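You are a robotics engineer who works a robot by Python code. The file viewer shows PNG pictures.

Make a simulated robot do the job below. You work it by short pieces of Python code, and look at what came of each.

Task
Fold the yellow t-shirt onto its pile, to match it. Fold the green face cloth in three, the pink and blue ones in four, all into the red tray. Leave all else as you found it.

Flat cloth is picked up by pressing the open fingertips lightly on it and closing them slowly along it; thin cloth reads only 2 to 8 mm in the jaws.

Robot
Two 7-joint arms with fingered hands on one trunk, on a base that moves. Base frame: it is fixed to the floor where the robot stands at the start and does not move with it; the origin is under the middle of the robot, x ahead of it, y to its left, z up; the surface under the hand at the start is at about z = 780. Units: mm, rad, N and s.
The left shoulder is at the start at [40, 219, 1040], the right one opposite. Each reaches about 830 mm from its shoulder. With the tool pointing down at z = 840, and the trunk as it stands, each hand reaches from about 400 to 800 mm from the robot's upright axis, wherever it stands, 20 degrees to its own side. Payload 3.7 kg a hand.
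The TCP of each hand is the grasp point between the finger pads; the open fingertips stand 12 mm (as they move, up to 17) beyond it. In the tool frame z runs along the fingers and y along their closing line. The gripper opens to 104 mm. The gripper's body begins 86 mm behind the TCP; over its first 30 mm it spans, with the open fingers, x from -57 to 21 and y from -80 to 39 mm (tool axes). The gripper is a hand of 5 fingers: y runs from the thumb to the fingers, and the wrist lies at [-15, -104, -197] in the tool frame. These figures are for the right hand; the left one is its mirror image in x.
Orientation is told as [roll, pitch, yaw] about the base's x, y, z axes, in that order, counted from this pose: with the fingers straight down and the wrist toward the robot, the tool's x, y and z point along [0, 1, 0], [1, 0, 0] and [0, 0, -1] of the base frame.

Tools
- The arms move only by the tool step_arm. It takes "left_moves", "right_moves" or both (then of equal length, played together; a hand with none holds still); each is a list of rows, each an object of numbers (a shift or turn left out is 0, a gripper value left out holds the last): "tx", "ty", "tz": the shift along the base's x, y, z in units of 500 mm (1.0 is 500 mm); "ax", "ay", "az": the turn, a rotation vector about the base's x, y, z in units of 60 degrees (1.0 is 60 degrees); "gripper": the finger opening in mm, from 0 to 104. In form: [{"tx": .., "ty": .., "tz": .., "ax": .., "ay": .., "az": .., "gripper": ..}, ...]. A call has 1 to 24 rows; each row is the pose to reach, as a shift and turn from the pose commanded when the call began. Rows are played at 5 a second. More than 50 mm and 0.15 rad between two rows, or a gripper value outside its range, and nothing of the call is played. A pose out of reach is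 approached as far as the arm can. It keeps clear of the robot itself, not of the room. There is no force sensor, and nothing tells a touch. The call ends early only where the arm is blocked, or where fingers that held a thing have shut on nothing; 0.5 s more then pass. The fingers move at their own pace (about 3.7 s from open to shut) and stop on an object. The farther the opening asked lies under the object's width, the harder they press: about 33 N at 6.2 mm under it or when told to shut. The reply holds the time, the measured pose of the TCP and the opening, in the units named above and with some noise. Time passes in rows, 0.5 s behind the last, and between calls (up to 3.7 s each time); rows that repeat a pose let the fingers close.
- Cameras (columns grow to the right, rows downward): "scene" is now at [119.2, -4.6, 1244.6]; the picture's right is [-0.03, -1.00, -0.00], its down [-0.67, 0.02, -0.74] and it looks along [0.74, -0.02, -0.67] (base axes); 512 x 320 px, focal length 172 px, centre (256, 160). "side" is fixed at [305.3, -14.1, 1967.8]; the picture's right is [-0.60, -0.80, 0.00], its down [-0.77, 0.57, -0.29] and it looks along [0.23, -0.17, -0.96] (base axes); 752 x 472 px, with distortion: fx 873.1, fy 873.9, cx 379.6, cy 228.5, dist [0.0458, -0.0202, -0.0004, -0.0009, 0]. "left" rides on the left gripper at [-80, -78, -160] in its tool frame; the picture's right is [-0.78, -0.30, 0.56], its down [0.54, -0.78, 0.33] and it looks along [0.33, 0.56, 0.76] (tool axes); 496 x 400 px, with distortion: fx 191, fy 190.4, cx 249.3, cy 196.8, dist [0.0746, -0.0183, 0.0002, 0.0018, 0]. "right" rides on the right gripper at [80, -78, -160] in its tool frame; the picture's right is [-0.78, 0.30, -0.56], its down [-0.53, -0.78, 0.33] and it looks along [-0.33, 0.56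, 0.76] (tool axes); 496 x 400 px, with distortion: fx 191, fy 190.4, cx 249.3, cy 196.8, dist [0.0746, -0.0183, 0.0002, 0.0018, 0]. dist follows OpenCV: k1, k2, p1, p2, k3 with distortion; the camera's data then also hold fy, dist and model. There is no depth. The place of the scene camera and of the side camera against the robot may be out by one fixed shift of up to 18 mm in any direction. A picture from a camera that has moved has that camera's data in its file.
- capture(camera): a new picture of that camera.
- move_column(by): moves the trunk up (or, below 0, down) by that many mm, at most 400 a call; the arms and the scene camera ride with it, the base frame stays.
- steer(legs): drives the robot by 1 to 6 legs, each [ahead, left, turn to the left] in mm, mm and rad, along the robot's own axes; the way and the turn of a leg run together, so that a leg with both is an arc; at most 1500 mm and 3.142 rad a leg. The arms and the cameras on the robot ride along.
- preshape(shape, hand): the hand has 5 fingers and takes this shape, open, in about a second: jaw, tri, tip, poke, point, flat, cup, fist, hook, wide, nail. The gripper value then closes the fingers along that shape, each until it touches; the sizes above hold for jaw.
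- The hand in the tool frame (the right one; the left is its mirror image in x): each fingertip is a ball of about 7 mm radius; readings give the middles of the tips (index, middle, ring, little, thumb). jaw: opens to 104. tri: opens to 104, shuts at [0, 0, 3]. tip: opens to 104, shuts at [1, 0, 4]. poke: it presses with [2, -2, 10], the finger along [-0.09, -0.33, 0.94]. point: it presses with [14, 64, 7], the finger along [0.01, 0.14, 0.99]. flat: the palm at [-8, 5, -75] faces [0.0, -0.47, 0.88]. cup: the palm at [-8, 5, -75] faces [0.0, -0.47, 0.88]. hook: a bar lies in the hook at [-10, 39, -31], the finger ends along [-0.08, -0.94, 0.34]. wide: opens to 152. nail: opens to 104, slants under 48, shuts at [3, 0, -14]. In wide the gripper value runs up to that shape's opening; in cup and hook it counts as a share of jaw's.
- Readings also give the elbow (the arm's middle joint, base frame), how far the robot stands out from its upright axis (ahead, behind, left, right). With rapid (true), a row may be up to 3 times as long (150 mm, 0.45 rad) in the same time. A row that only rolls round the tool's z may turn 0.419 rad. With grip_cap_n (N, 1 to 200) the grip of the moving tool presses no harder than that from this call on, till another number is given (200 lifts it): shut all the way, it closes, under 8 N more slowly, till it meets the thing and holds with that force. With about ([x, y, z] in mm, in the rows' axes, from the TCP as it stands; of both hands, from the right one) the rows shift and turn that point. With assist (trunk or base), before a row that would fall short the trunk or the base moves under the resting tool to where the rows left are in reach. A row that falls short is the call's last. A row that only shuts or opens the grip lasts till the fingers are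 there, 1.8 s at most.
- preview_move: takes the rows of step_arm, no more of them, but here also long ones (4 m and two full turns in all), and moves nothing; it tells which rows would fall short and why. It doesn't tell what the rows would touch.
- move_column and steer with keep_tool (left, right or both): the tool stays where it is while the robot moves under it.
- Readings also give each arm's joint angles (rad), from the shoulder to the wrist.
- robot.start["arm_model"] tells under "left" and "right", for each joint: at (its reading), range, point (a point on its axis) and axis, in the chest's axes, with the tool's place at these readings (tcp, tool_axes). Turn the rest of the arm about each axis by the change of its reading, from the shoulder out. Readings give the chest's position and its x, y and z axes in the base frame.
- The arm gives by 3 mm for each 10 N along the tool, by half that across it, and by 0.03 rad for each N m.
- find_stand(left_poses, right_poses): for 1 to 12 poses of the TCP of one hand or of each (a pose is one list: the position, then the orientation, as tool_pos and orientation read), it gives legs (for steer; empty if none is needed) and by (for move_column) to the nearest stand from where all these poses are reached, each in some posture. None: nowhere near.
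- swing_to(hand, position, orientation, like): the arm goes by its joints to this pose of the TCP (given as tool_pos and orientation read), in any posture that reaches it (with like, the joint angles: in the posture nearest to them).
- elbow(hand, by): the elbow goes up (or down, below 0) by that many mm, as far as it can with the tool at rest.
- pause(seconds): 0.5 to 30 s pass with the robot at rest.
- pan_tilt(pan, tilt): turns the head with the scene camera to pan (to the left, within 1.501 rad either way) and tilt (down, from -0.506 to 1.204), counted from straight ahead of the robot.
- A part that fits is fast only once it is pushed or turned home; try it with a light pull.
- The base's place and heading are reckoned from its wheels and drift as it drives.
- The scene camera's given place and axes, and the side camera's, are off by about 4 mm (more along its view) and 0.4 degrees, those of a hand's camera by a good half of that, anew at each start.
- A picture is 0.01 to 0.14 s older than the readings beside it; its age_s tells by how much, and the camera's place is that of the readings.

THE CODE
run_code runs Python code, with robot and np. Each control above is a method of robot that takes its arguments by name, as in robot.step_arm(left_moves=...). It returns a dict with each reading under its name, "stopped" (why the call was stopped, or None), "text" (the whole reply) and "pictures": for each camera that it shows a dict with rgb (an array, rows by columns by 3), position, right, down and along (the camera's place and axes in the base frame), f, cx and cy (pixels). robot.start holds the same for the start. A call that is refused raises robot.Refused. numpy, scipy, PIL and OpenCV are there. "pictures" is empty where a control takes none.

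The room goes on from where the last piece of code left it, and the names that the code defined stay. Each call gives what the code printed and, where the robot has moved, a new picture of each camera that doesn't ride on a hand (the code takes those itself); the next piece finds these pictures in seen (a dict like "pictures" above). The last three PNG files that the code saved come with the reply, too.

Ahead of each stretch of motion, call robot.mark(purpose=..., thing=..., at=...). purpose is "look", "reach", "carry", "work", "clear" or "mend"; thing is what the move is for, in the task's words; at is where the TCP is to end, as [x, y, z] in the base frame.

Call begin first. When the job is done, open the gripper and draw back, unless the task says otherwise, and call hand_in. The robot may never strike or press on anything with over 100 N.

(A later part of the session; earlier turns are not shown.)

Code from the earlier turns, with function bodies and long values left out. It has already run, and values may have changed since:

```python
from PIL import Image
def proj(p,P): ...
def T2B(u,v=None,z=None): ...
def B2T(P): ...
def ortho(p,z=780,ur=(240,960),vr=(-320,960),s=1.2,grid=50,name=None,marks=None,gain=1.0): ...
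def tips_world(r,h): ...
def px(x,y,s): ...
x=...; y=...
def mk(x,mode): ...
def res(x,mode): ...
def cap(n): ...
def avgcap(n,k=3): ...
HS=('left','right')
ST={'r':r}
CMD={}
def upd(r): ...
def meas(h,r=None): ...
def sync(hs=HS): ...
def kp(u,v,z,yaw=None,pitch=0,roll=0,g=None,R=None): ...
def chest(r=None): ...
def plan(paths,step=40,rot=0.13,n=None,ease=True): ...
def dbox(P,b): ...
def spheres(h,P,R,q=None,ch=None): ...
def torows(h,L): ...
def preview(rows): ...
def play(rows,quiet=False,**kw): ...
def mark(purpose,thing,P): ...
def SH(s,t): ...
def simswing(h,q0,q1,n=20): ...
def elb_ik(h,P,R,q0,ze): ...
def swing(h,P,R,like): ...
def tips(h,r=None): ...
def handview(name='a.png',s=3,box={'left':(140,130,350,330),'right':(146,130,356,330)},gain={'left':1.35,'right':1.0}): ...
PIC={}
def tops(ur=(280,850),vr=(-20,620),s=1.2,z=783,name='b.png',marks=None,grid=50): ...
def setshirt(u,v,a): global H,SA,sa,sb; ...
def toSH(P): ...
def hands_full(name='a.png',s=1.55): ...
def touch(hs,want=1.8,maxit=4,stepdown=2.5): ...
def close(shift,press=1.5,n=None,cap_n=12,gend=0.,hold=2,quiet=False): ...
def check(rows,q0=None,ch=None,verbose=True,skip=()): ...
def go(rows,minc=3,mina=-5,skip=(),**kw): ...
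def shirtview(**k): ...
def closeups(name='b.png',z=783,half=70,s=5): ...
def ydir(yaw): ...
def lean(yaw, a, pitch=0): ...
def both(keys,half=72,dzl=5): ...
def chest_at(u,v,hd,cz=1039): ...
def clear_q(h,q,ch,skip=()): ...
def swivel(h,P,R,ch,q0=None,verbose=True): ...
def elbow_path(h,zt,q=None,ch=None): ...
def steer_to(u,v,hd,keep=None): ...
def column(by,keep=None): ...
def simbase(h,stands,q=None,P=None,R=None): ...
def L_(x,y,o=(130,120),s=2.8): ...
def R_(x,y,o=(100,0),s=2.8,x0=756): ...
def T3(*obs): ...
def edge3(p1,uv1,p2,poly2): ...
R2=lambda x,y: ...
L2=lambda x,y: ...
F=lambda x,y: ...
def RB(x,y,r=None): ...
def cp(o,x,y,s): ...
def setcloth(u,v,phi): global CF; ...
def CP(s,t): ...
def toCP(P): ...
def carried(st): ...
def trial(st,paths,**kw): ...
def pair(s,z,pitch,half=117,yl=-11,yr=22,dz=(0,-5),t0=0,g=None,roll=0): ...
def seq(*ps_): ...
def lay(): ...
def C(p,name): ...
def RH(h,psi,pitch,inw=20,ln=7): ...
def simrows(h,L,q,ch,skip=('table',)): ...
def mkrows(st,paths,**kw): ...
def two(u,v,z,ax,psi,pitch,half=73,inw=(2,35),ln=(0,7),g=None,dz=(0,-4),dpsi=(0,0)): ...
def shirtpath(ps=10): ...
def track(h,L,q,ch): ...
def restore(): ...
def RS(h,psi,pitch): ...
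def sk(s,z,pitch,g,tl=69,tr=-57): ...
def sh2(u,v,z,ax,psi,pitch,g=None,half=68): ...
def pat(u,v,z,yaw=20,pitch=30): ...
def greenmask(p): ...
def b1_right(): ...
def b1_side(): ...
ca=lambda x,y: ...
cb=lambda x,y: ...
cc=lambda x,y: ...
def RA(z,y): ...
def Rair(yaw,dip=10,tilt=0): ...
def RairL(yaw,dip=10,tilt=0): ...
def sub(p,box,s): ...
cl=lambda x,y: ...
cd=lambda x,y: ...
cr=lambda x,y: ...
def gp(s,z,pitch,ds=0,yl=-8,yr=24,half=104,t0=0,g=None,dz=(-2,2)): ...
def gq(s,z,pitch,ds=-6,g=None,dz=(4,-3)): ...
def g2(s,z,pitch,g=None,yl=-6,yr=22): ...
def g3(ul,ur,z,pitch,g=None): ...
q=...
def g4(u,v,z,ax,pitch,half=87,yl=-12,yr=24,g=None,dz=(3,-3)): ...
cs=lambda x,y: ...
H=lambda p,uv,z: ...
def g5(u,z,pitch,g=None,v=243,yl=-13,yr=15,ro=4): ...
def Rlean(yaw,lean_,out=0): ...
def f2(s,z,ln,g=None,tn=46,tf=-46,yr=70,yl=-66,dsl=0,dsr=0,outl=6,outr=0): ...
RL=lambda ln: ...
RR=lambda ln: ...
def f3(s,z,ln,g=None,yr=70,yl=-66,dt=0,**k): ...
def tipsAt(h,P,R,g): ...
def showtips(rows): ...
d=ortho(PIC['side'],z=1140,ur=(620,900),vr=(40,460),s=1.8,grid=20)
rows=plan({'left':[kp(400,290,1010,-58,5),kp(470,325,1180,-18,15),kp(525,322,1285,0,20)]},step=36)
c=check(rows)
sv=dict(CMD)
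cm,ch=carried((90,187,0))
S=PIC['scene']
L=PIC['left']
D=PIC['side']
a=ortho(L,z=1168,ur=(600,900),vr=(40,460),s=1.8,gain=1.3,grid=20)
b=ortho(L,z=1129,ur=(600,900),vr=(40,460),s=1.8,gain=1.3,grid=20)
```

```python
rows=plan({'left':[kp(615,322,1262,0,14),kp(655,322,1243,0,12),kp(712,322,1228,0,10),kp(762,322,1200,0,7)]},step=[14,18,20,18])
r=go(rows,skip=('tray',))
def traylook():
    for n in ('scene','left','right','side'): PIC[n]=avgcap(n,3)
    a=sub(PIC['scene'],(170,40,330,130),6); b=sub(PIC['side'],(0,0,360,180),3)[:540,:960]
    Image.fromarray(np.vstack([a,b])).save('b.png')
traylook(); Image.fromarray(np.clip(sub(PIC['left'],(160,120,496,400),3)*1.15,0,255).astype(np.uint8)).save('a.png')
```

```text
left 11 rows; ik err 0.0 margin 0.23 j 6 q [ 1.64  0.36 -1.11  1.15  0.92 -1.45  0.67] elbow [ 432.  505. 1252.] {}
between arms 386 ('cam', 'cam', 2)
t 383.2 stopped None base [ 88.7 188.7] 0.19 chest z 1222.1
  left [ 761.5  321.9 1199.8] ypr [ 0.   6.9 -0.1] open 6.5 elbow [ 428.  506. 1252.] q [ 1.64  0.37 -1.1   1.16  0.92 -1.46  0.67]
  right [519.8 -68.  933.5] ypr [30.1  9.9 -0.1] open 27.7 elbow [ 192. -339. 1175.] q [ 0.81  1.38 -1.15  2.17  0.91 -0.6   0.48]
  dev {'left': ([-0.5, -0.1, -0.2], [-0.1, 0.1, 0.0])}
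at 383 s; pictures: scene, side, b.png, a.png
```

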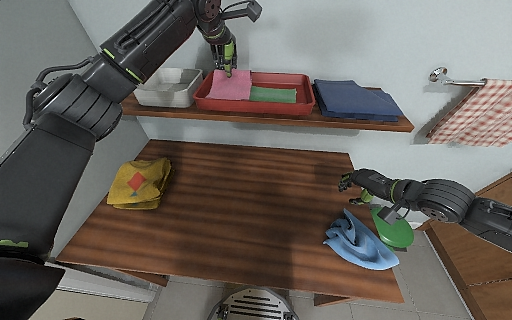

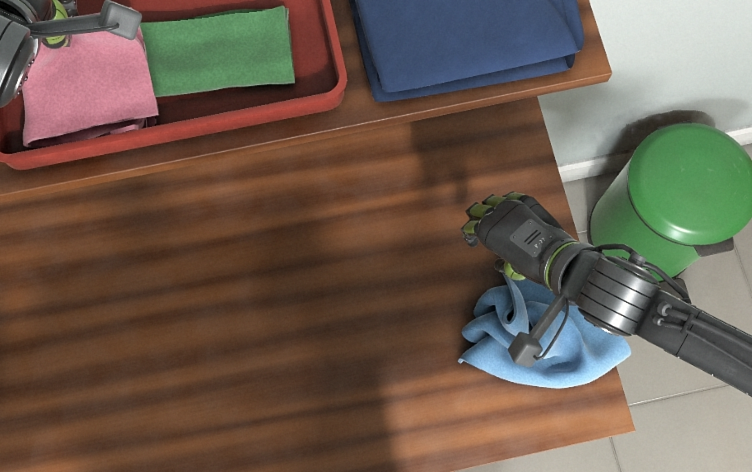

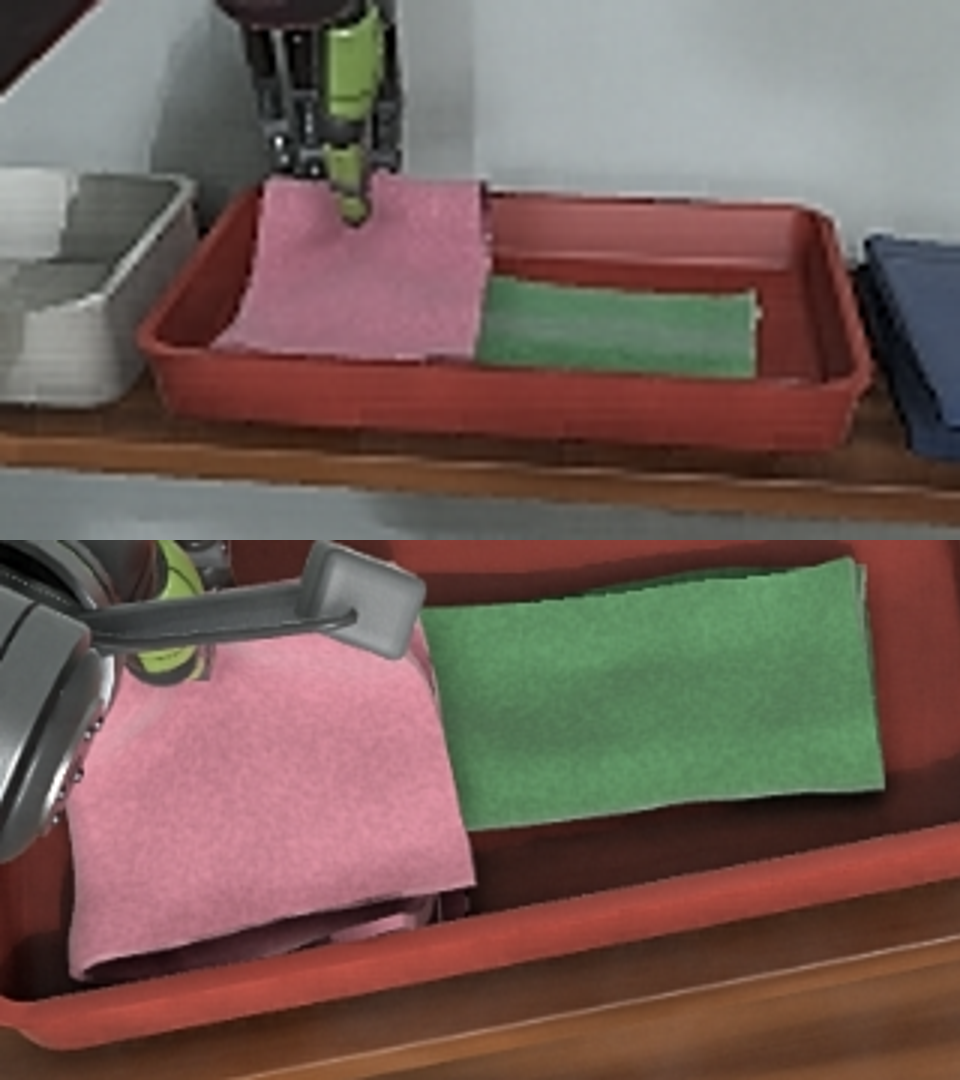

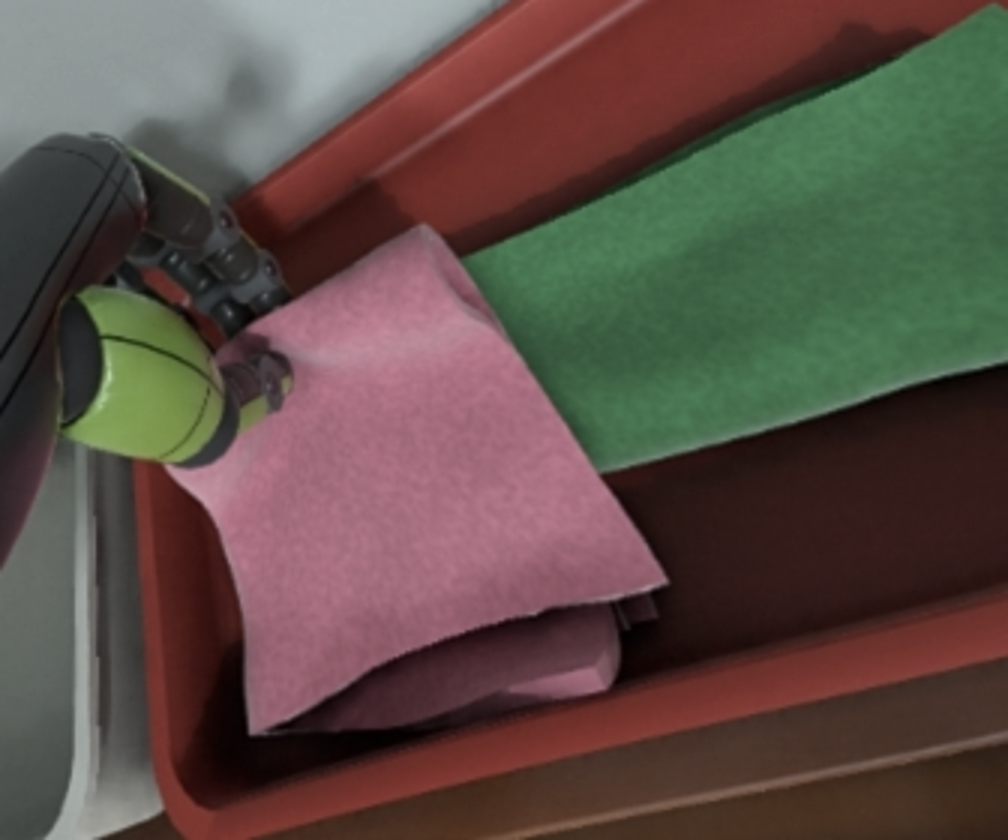

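```python
rows=plan({'left':[kp(786,322,1183,0,5),kp(803,322,1171,0,4)]},step=[12,9])
r=go(rows,skip=('tray',))
traylook(); Image.fromarray(np.clip(sub(PIC['left'],(160,120,496,400),3)*1.15,0,255).astype(np.uint8)).save('a.png')
ortho(PIC['left'],z=1155,ur=(640,880),vr=(200,440),s=3.3,gain=1.3,grid=20,name='c.png',marks=B2T(tips_world(ST['r'],'left')))
```

```text
left 5 rows; ik err 0.0 margin 0.58 j 6 q [ 1.65  0.23 -1.11  0.82  0.93 -1.34  0.52] elbow [ 442.  462. 1254.] {'backwall': (35, 'knuckles', 4)}
between arms 421 ('cam', 'knuckles', 0)
t 385.3 stopped None base [ 88.7 188.7] 0.19 chest z 1222.1
  left [ 802.8  322.4 1170.6] ypr [ 0.1  4.2 -0. ] open 6.1 elbow [ 438.  465. 1253.] q [ 1.64  0.23 -1.1   0.83  0.92 -1.34  0.52]
  right [519.6 -67.9 933.7] ypr [30.1  9.9 -0.1] open 27.7 elbow [ 192. -339. 1175.] q [ 0.81  1.38 -1.15  2.17  0.91 -0.6   0.48]
  dev {'left': ([-0.2, 0.4, -0.4], [0.0, -0.2, 0.1])}
at 385 s; pictures: scene, side, b.png, a.png, c.png
```

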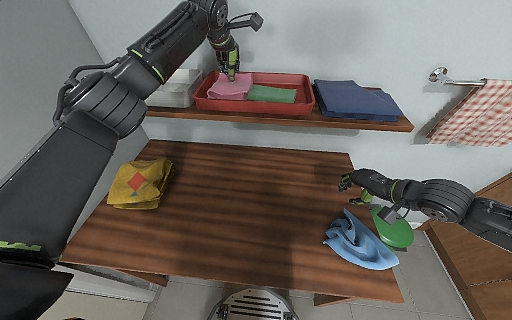

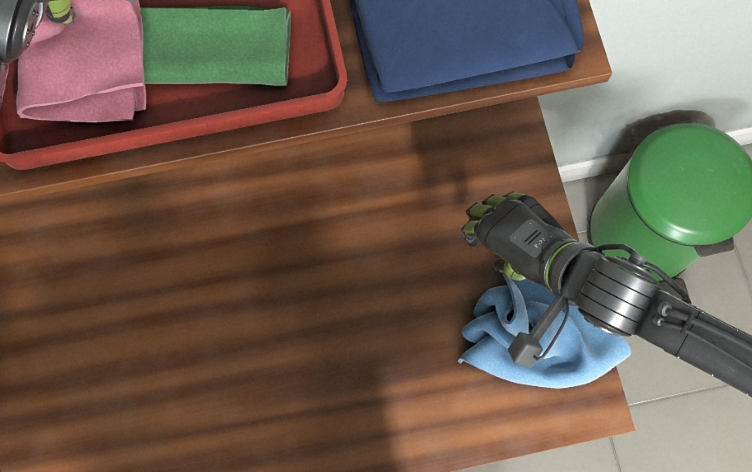

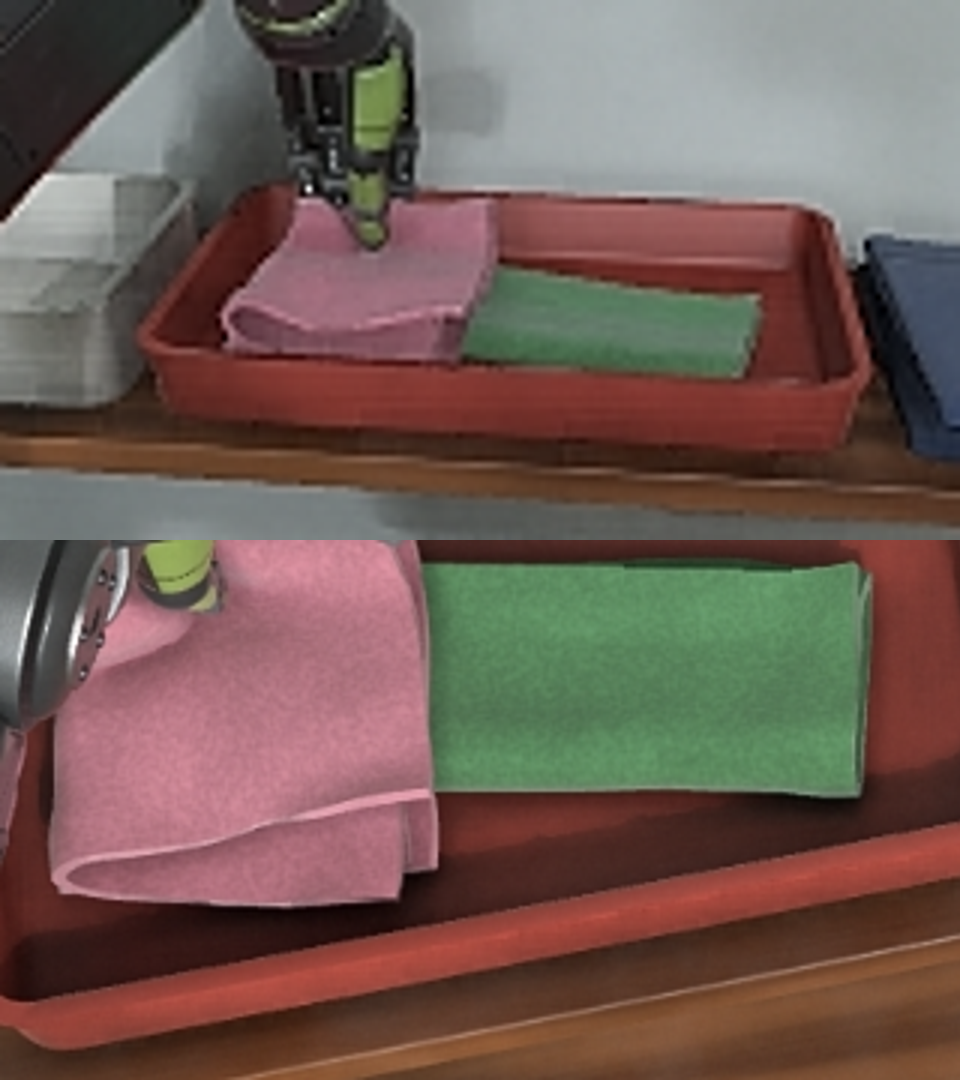

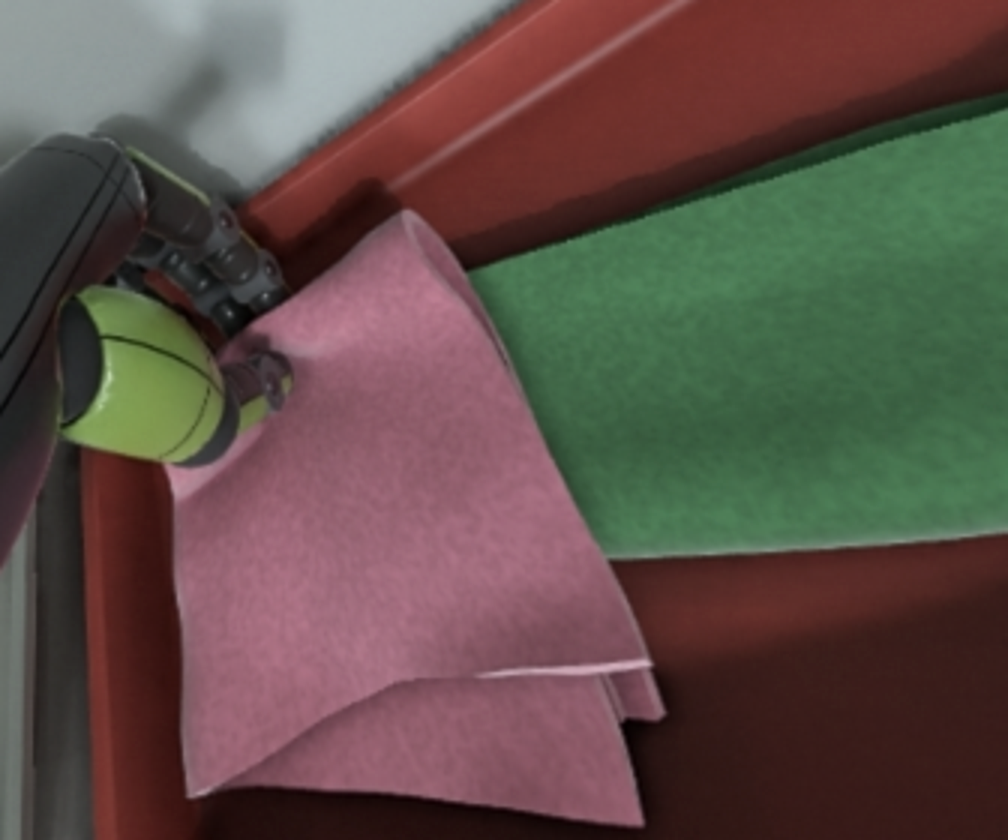

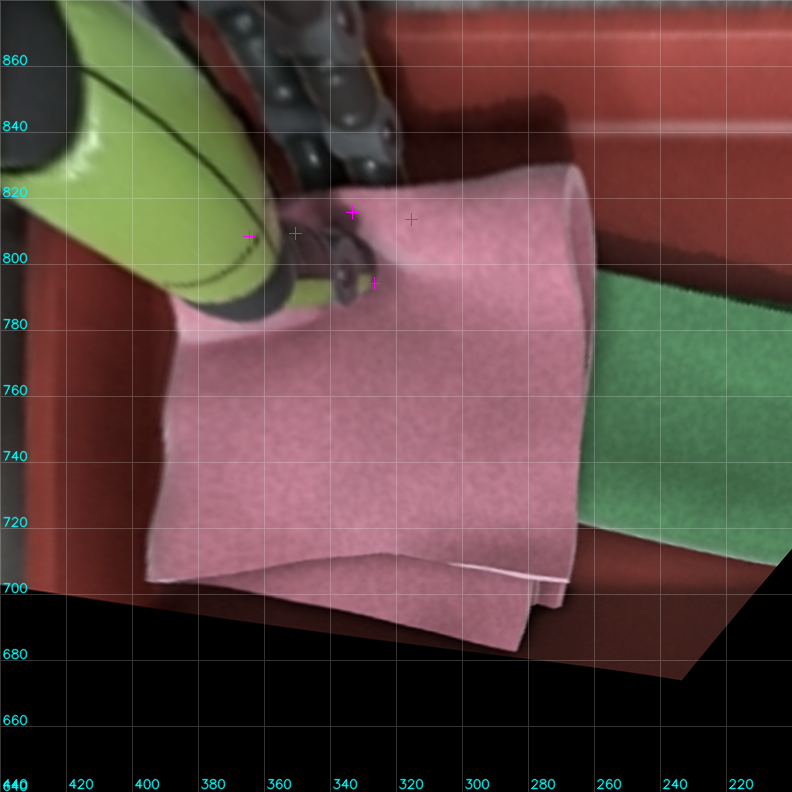

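```python
rows=plan({'left':[kp(806,322,1170,0,5,g=14),kp(812,322,1171,0,6,g=32),kp(811,322,1190,0,8,g=34),kp(785,326,1235,0,14,g=34)]},step=[10,10,12,25])
mark('clear','pink face cloth',(785,326,1235))
r=go(rows,skip=('tray',))
traylook(); Image.fromarray(np.clip(sub(PIC['left'],(160,120,496,400),3)*1.15,0,255).astype(np.uint8)).save('a.png')
ortho(PIC['left'],z=1155,ur=(640,880),vr=(80,440),s=3.3,gain=1.3,grid=20,name='c.png')
```

```text
left 10 rows; ik err 0.1 margin 0.62 j 2 q [ 1.68  0.35 -1.09  1.1   0.86 -1.37  0.64] elbow [ 431.  500. 1263.] {'backwall': (28, 'knuckles', 5)}
between arms 420 ('cam', 'knuckles', 2)
t 387.8 stopped None base [ 88.7 188.7] 0.19 chest z 1222.5
  left [ 783.9  326.8 1234.6] ypr [ 0.1 14.   0.2] open 35.3 elbow [ 428.  503. 1266.] q [ 1.68  0.36 -1.11  1.11  0.87 -1.36  0.65]
  right [519.2 -67.7 933.9] ypr [30.1  9.9 -0.1] open 27.7 elbow [ 192. -339. 1175.] q [ 0.81  1.38 -1.15  2.17  0.91 -0.6   0.48]
  dev {'left': ([-1.1, 0.8, -0.4], [0.2, 0.0, 0.2])}
at 388 s; pictures: scene, side, b.png, a.png, c.png
```

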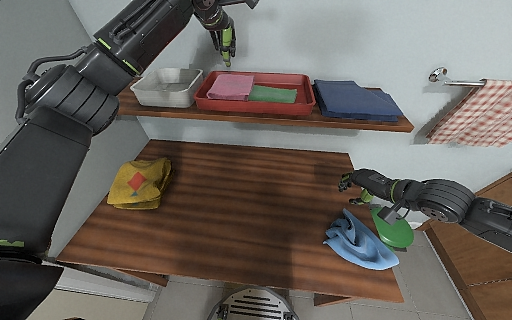

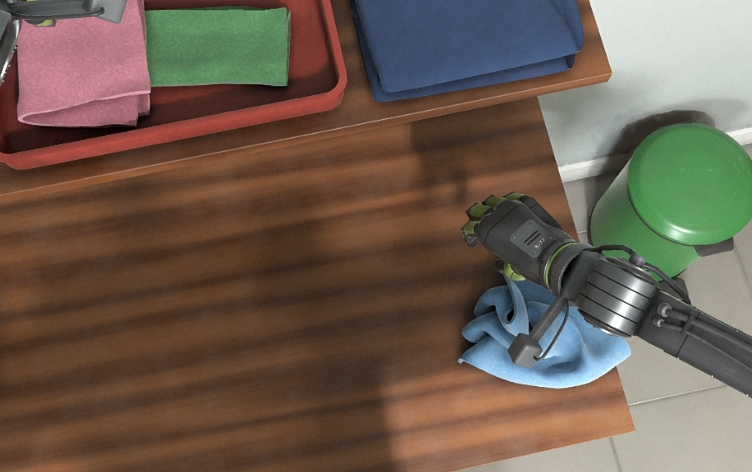

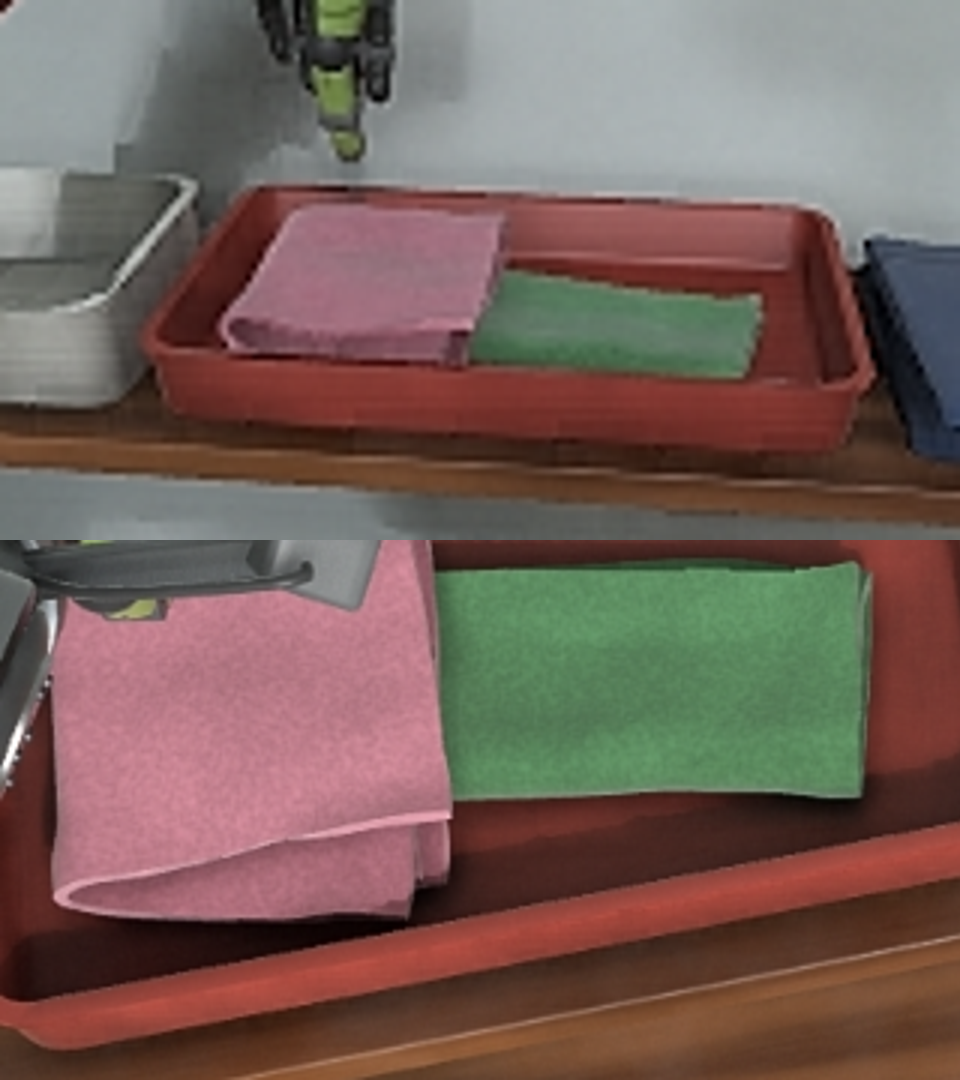

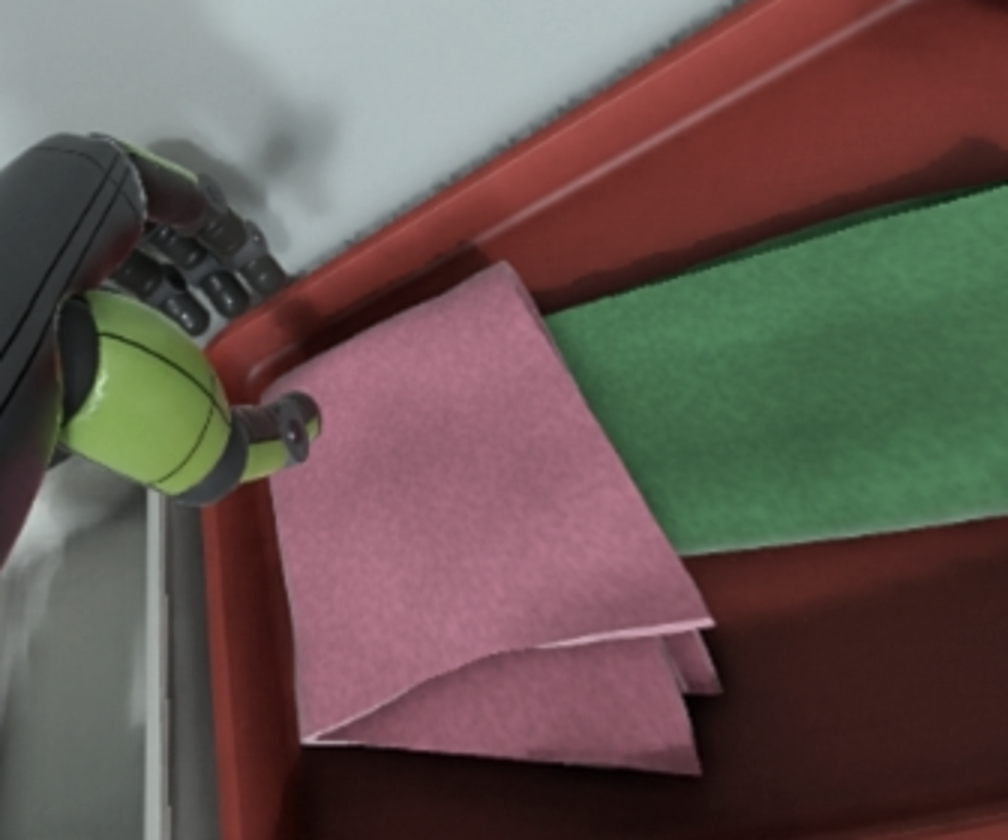

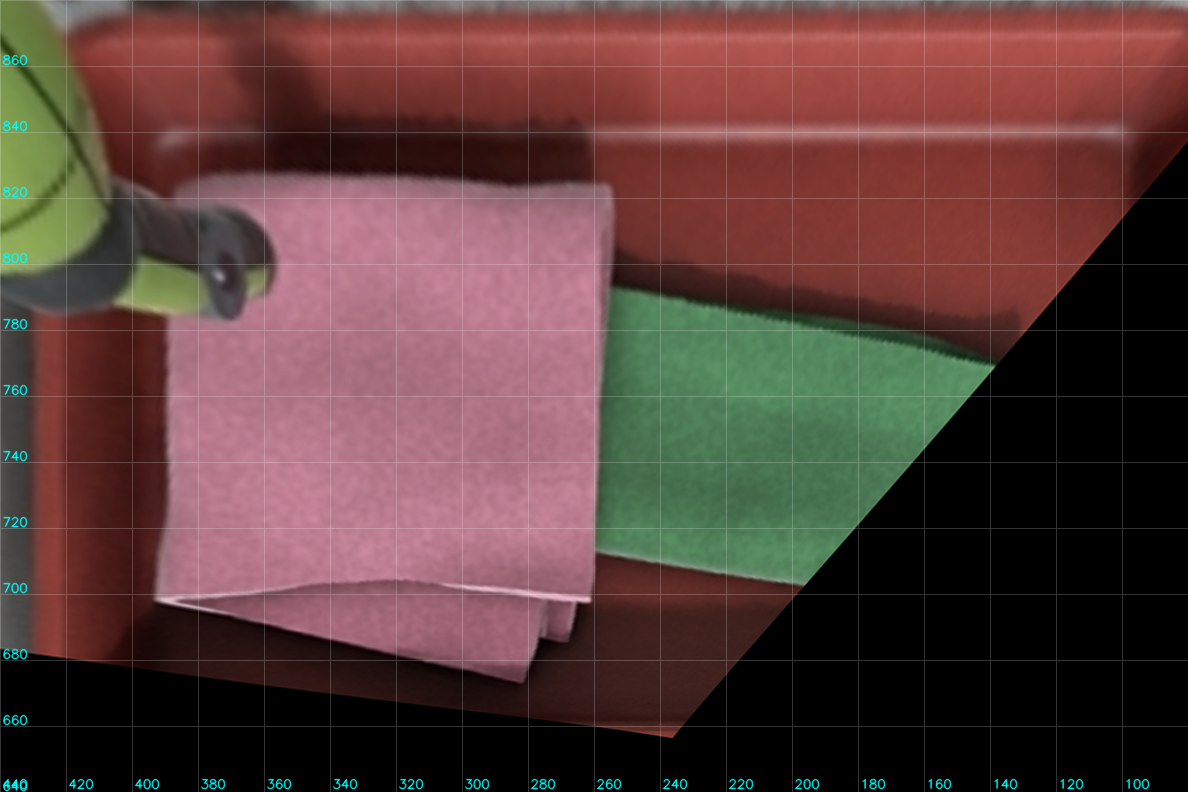

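```python
for n in ('scene','right','side'): PIC[n]=avgcap(n,4)
Image.fromarray(sub(PIC['right'],(30,255,260,400),6)).save('a.png')
a=ortho(PIC['scene'],z=785,ur=(330,600),vr=(-290,10),s=2.6,gain=1.2,grid=20); b=ortho(PIC['side'],z=785,ur=(330,600),vr=(-290,10),s=2.6,grid=20)
Image.fromarray(np.hstack([a,b])).save('b.png')
ortho(PIC['right'],z=783,ur=(380,600),vr=(-200,10),s=4.5,gain=1.1,grid=20,name='c.png')
```

```text
at 388 s; pictures: a.png, b.png, c.png
```

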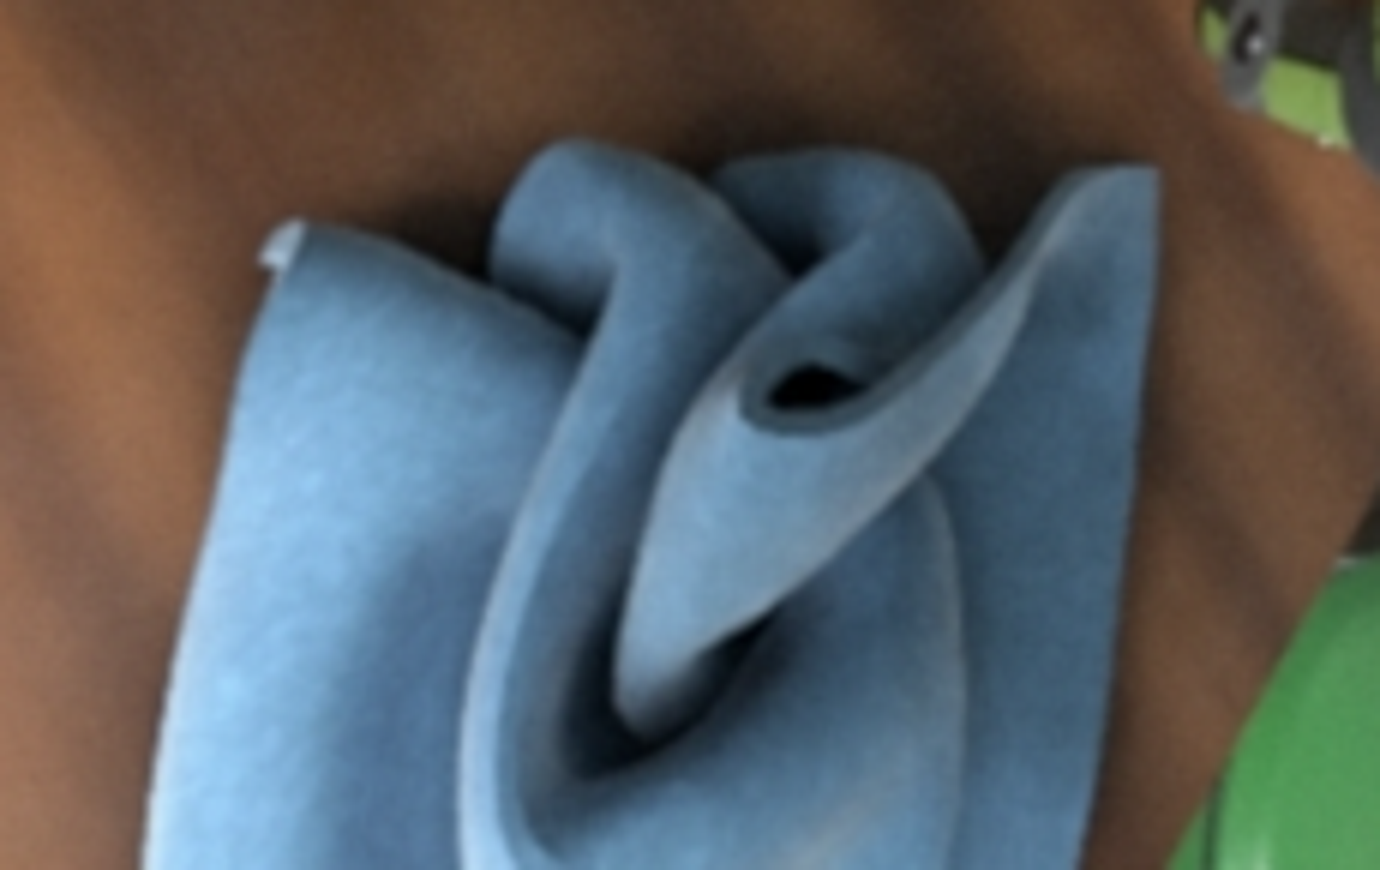

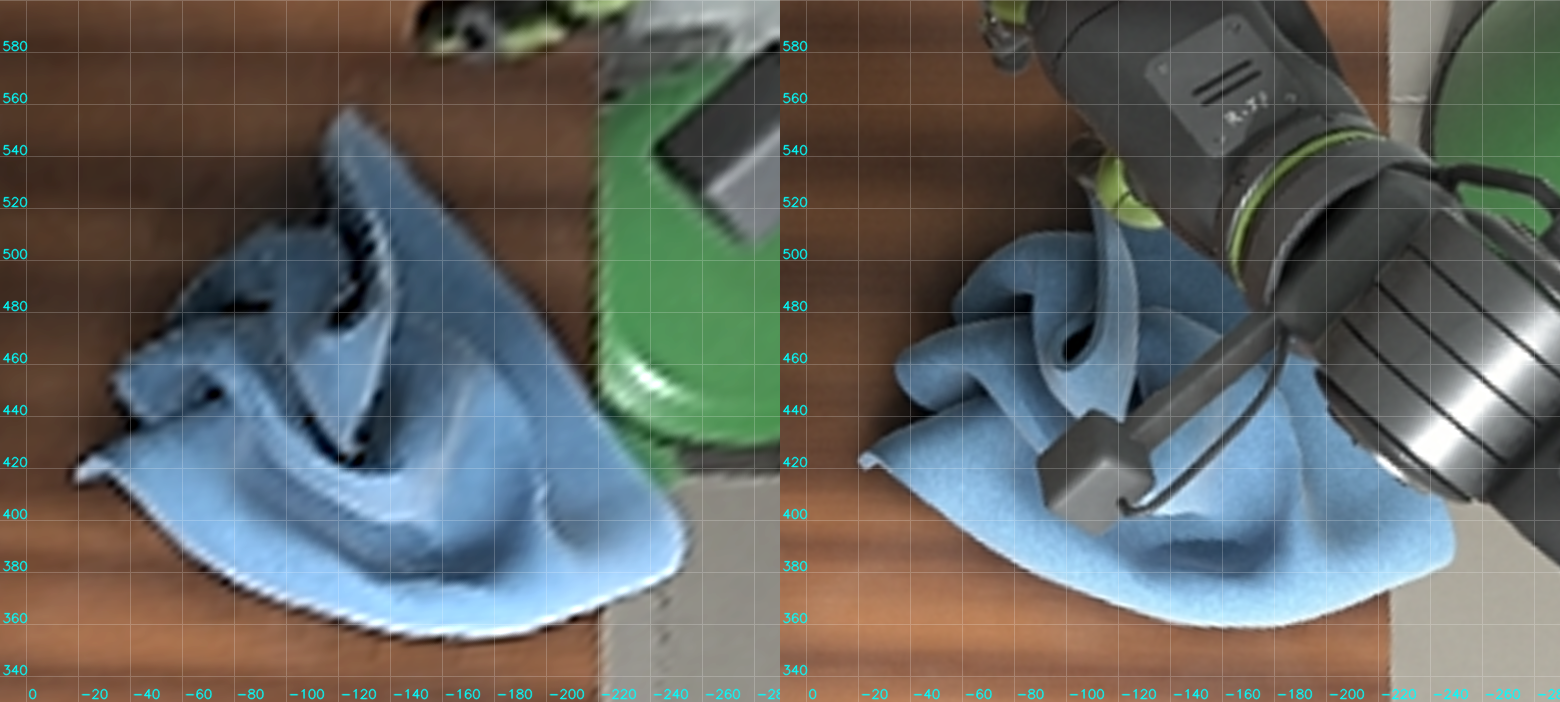

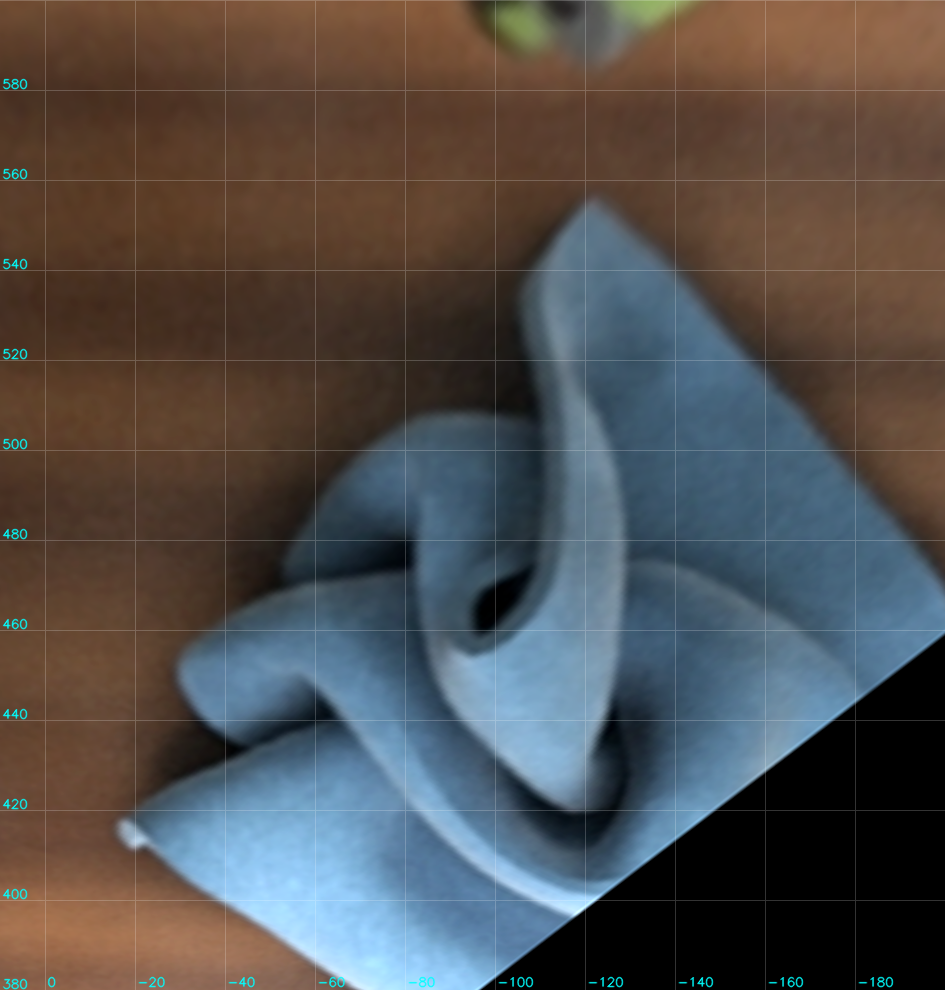

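```python
st=(-146,43,0)
cm,ch=carried(st); c=check({h:[cm[h]] for h in HS},ch=ch)
print({h:cm[h][0].round() for h in HS})
mark('reach','blue face cloth',(400,-40,797))
r=steer_to(*st)
for n in ('scene','right','side'): PIC[n]=avgcap(n,4)
a=ortho(PIC['right'],z=783,ur=(330,600),vr=(-290,10),s=2.6,gain=1.1,grid=20); b=ortho(PIC['side'],z=785,ur=(330,600),vr=(-290,10),s=2.6,grid=20)
Image.fromarray(np.hstack([a,b])).save('b.png'); hands_full('a.png')
```

```text
left 1 rows; ik err 0.0 margin 0.65 j 6 q [ 1.68  0.35 -1.11  1.1   0.87 -1.36  0.65] elbow [ 197.  355. 1266.] {}
right 1 rows; ik err 0.0 margin 0.35 j 4 q [ 0.81  1.38 -1.16  2.16  0.92 -0.6   0.47] elbow [ -42. -483. 1175.] {}
between arms 439 ('cam', 'wrist', 0)
{'left': array([ 551.,  179., 1236.]), 'right': array([ 286., -214.,  934.])}
t 390.3 stopped None base [-142.2   41.3] 0.19 chest z 1222.3
  left [ 553.3  175.2 1234.7] ypr [-0.3 14.   0.1] open 35.3 elbow [ 198.  354. 1265.] q [ 1.68  0.36 -1.1   1.11  0.87 -1.36  0.65]
  right [ 285.5 -217.8  933.3] ypr [29.7  9.9 -0.1] open 27.7 elbow [ -44. -486. 1175.] q [ 0.81  1.38 -1.15  2.17  0.91 -0.6   0.48]
at 390 s; pictures: scene, side, b.png, a.png
```

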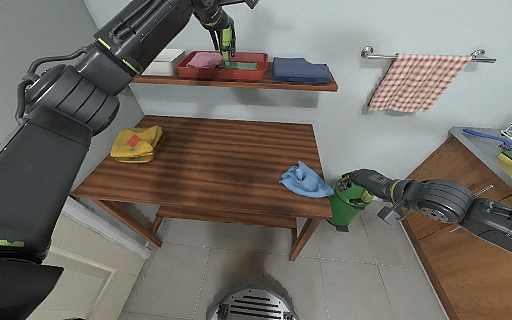

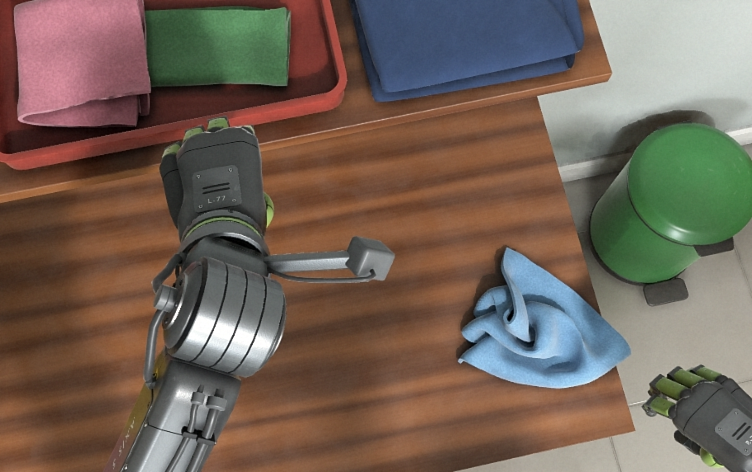

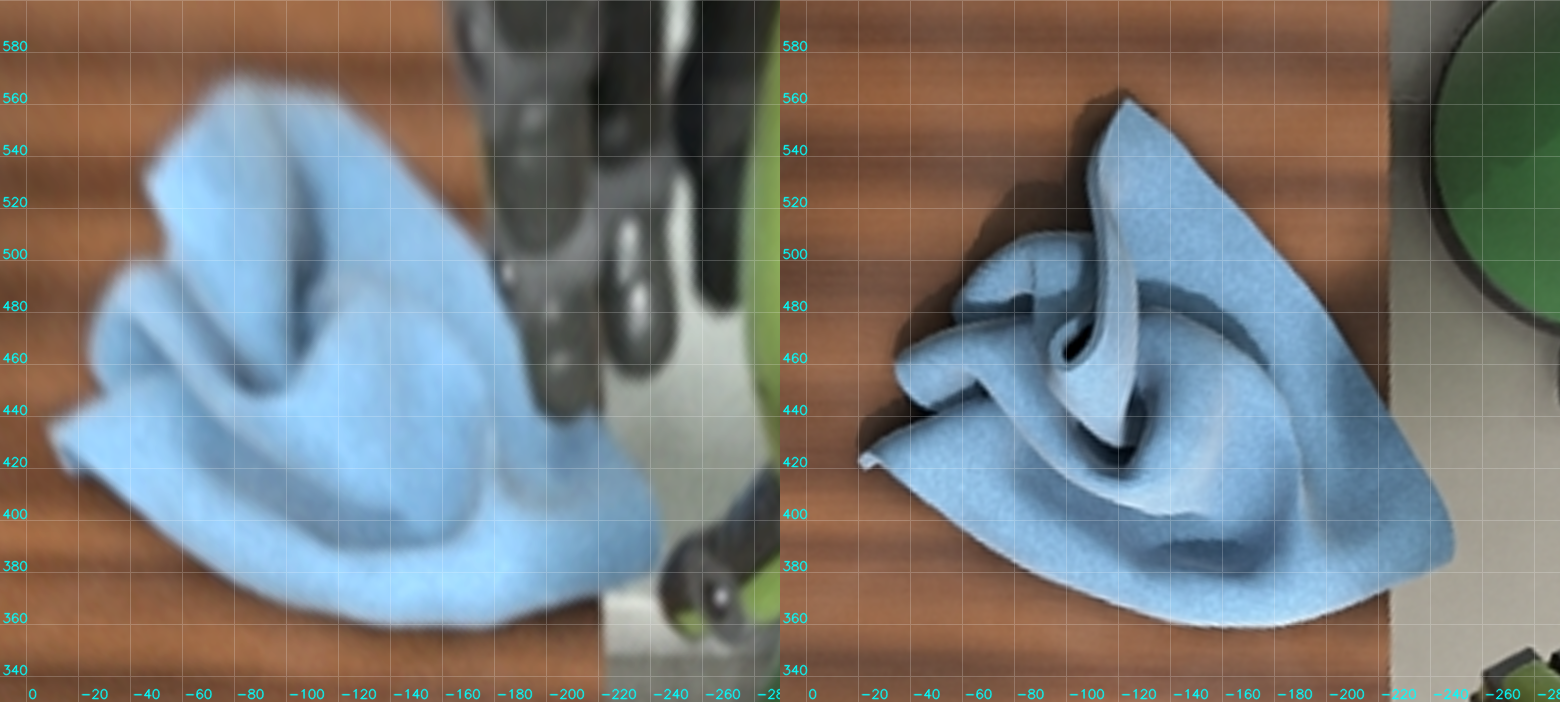

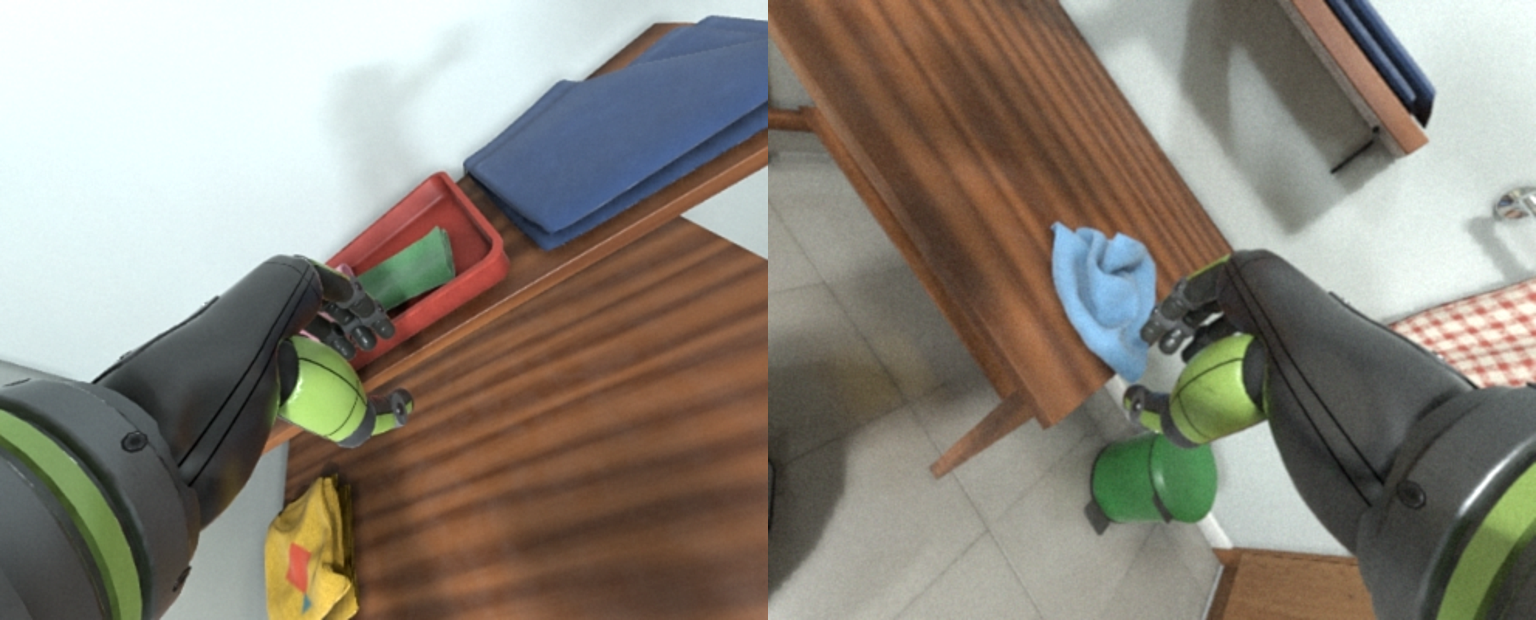

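```python
rows=plan({'left':[kp(490,140,1110,-12,10,g=32),kp(425,60,930,-32,3,g=29),kp(402,10,862,-38,0,g=28)]},step=42)
r=go(rows)
PIC['left']=avgcap('left',5)
q=proj(PIC['left'],T2B(np.array([[420,-30,785.]])))[0]; print(q, B2T(PIC['left']['position']))
x,y=int(q[0]),int(q[1])
Image.fromarray(np.clip(sub(PIC['left'],(x-60,y-70,x+60,y+30),10)*1.1,0,255).astype(np.uint8)).save('a.png'); O1=(x-60,y-70)
ortho(PIC['left'],z=790,ur=(340,500),vr=(-150,20),s=5.5,gain=1.1,grid=20,name='b.png')
```

```text
left 11 rows; ik err 0.0 margin 0.65 j 6 q [ 1.08  0.3  -1.37  1.4   0.8  -0.95  0.51] elbow [ 173.  334. 1080.] {}
between arms 156 ('cam', 'knuckles', 10)
t 393.1 stopped None base [-142.1   41.2] 0.19 chest z 1223.3
  left [401.8  11.3 862. ] ypr [-38.1  -0.    0. ] open 26.6 elbow [ 170.  336. 1078.] q [ 1.06  0.3  -1.36  1.41  0.8  -0.96  0.5 ]
  right [ 285.8 -217.2  933.4] ypr [29.7  9.9 -0.1] open 27.7 elbow [ -43. -485. 1175.] q [ 0.8   1.38 -1.15  2.17  0.9  -0.6   0.49]
  dev {'left': ([-0.2, 1.3, 0.0], [0.0, 0.0, -0.1])}
Traceback (most recent call last):
  File "code203", line 4, in <module>
    q=proj(PIC['left'],T2B(np.array([[420,-30,785.]])))[0]; print(q, B2T(PIC['left']['position']))
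                       ~~~^^^^^^^^^^^^^^^^^^^^^^^^^^^^
  File "code3", line 5, in T2B
    if v is None: u,v,z=u
                  ^^^^^
ValueError: not enough values to unpack (expected 3, got 1)
at 393 s; pictures: scene, side
```

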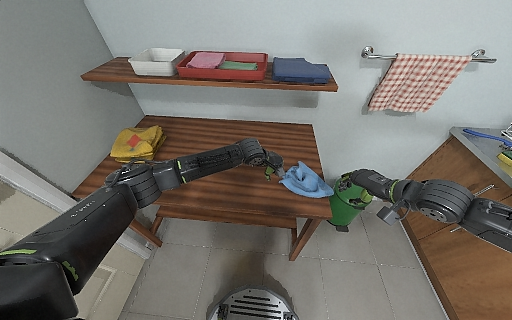

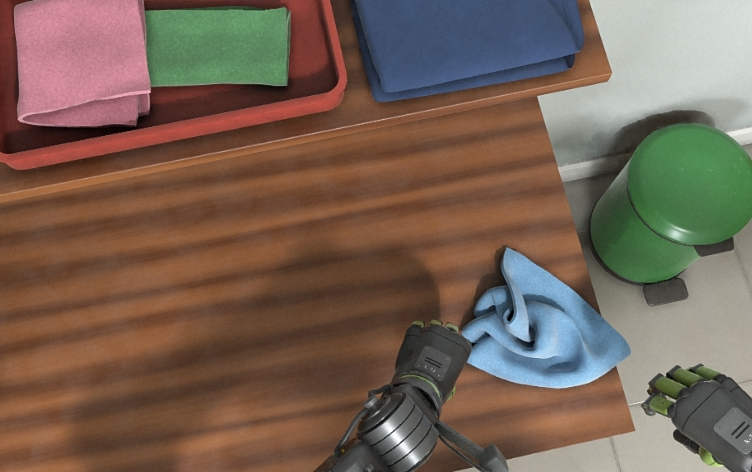

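```python
PIC['left']=avgcap('left',6)
q=np.ravel(proj(PIC['left'],T2B(np.array([420,-30,785.]))[None])); print(q, B2T(PIC['left']['position']))
x,y=int(q[0]),int(q[1]); O1=(x-50,y-70)
Image.fromarray(np.clip(sub(PIC['left'],(x-50,y-70,x+70,y+30),10)*1.0,0,255).astype(np.uint8)).save('a.png')
ortho(PIC['left'],z=790,ur=(340,500),vr=(-150,20),s=5.5,gain=1.0,grid=20,name='b.png')
```

```text
[283.85 210.96] [ 292.98   -4.83 1020.33]
at 393 s; pictures: a.png, b.png
```

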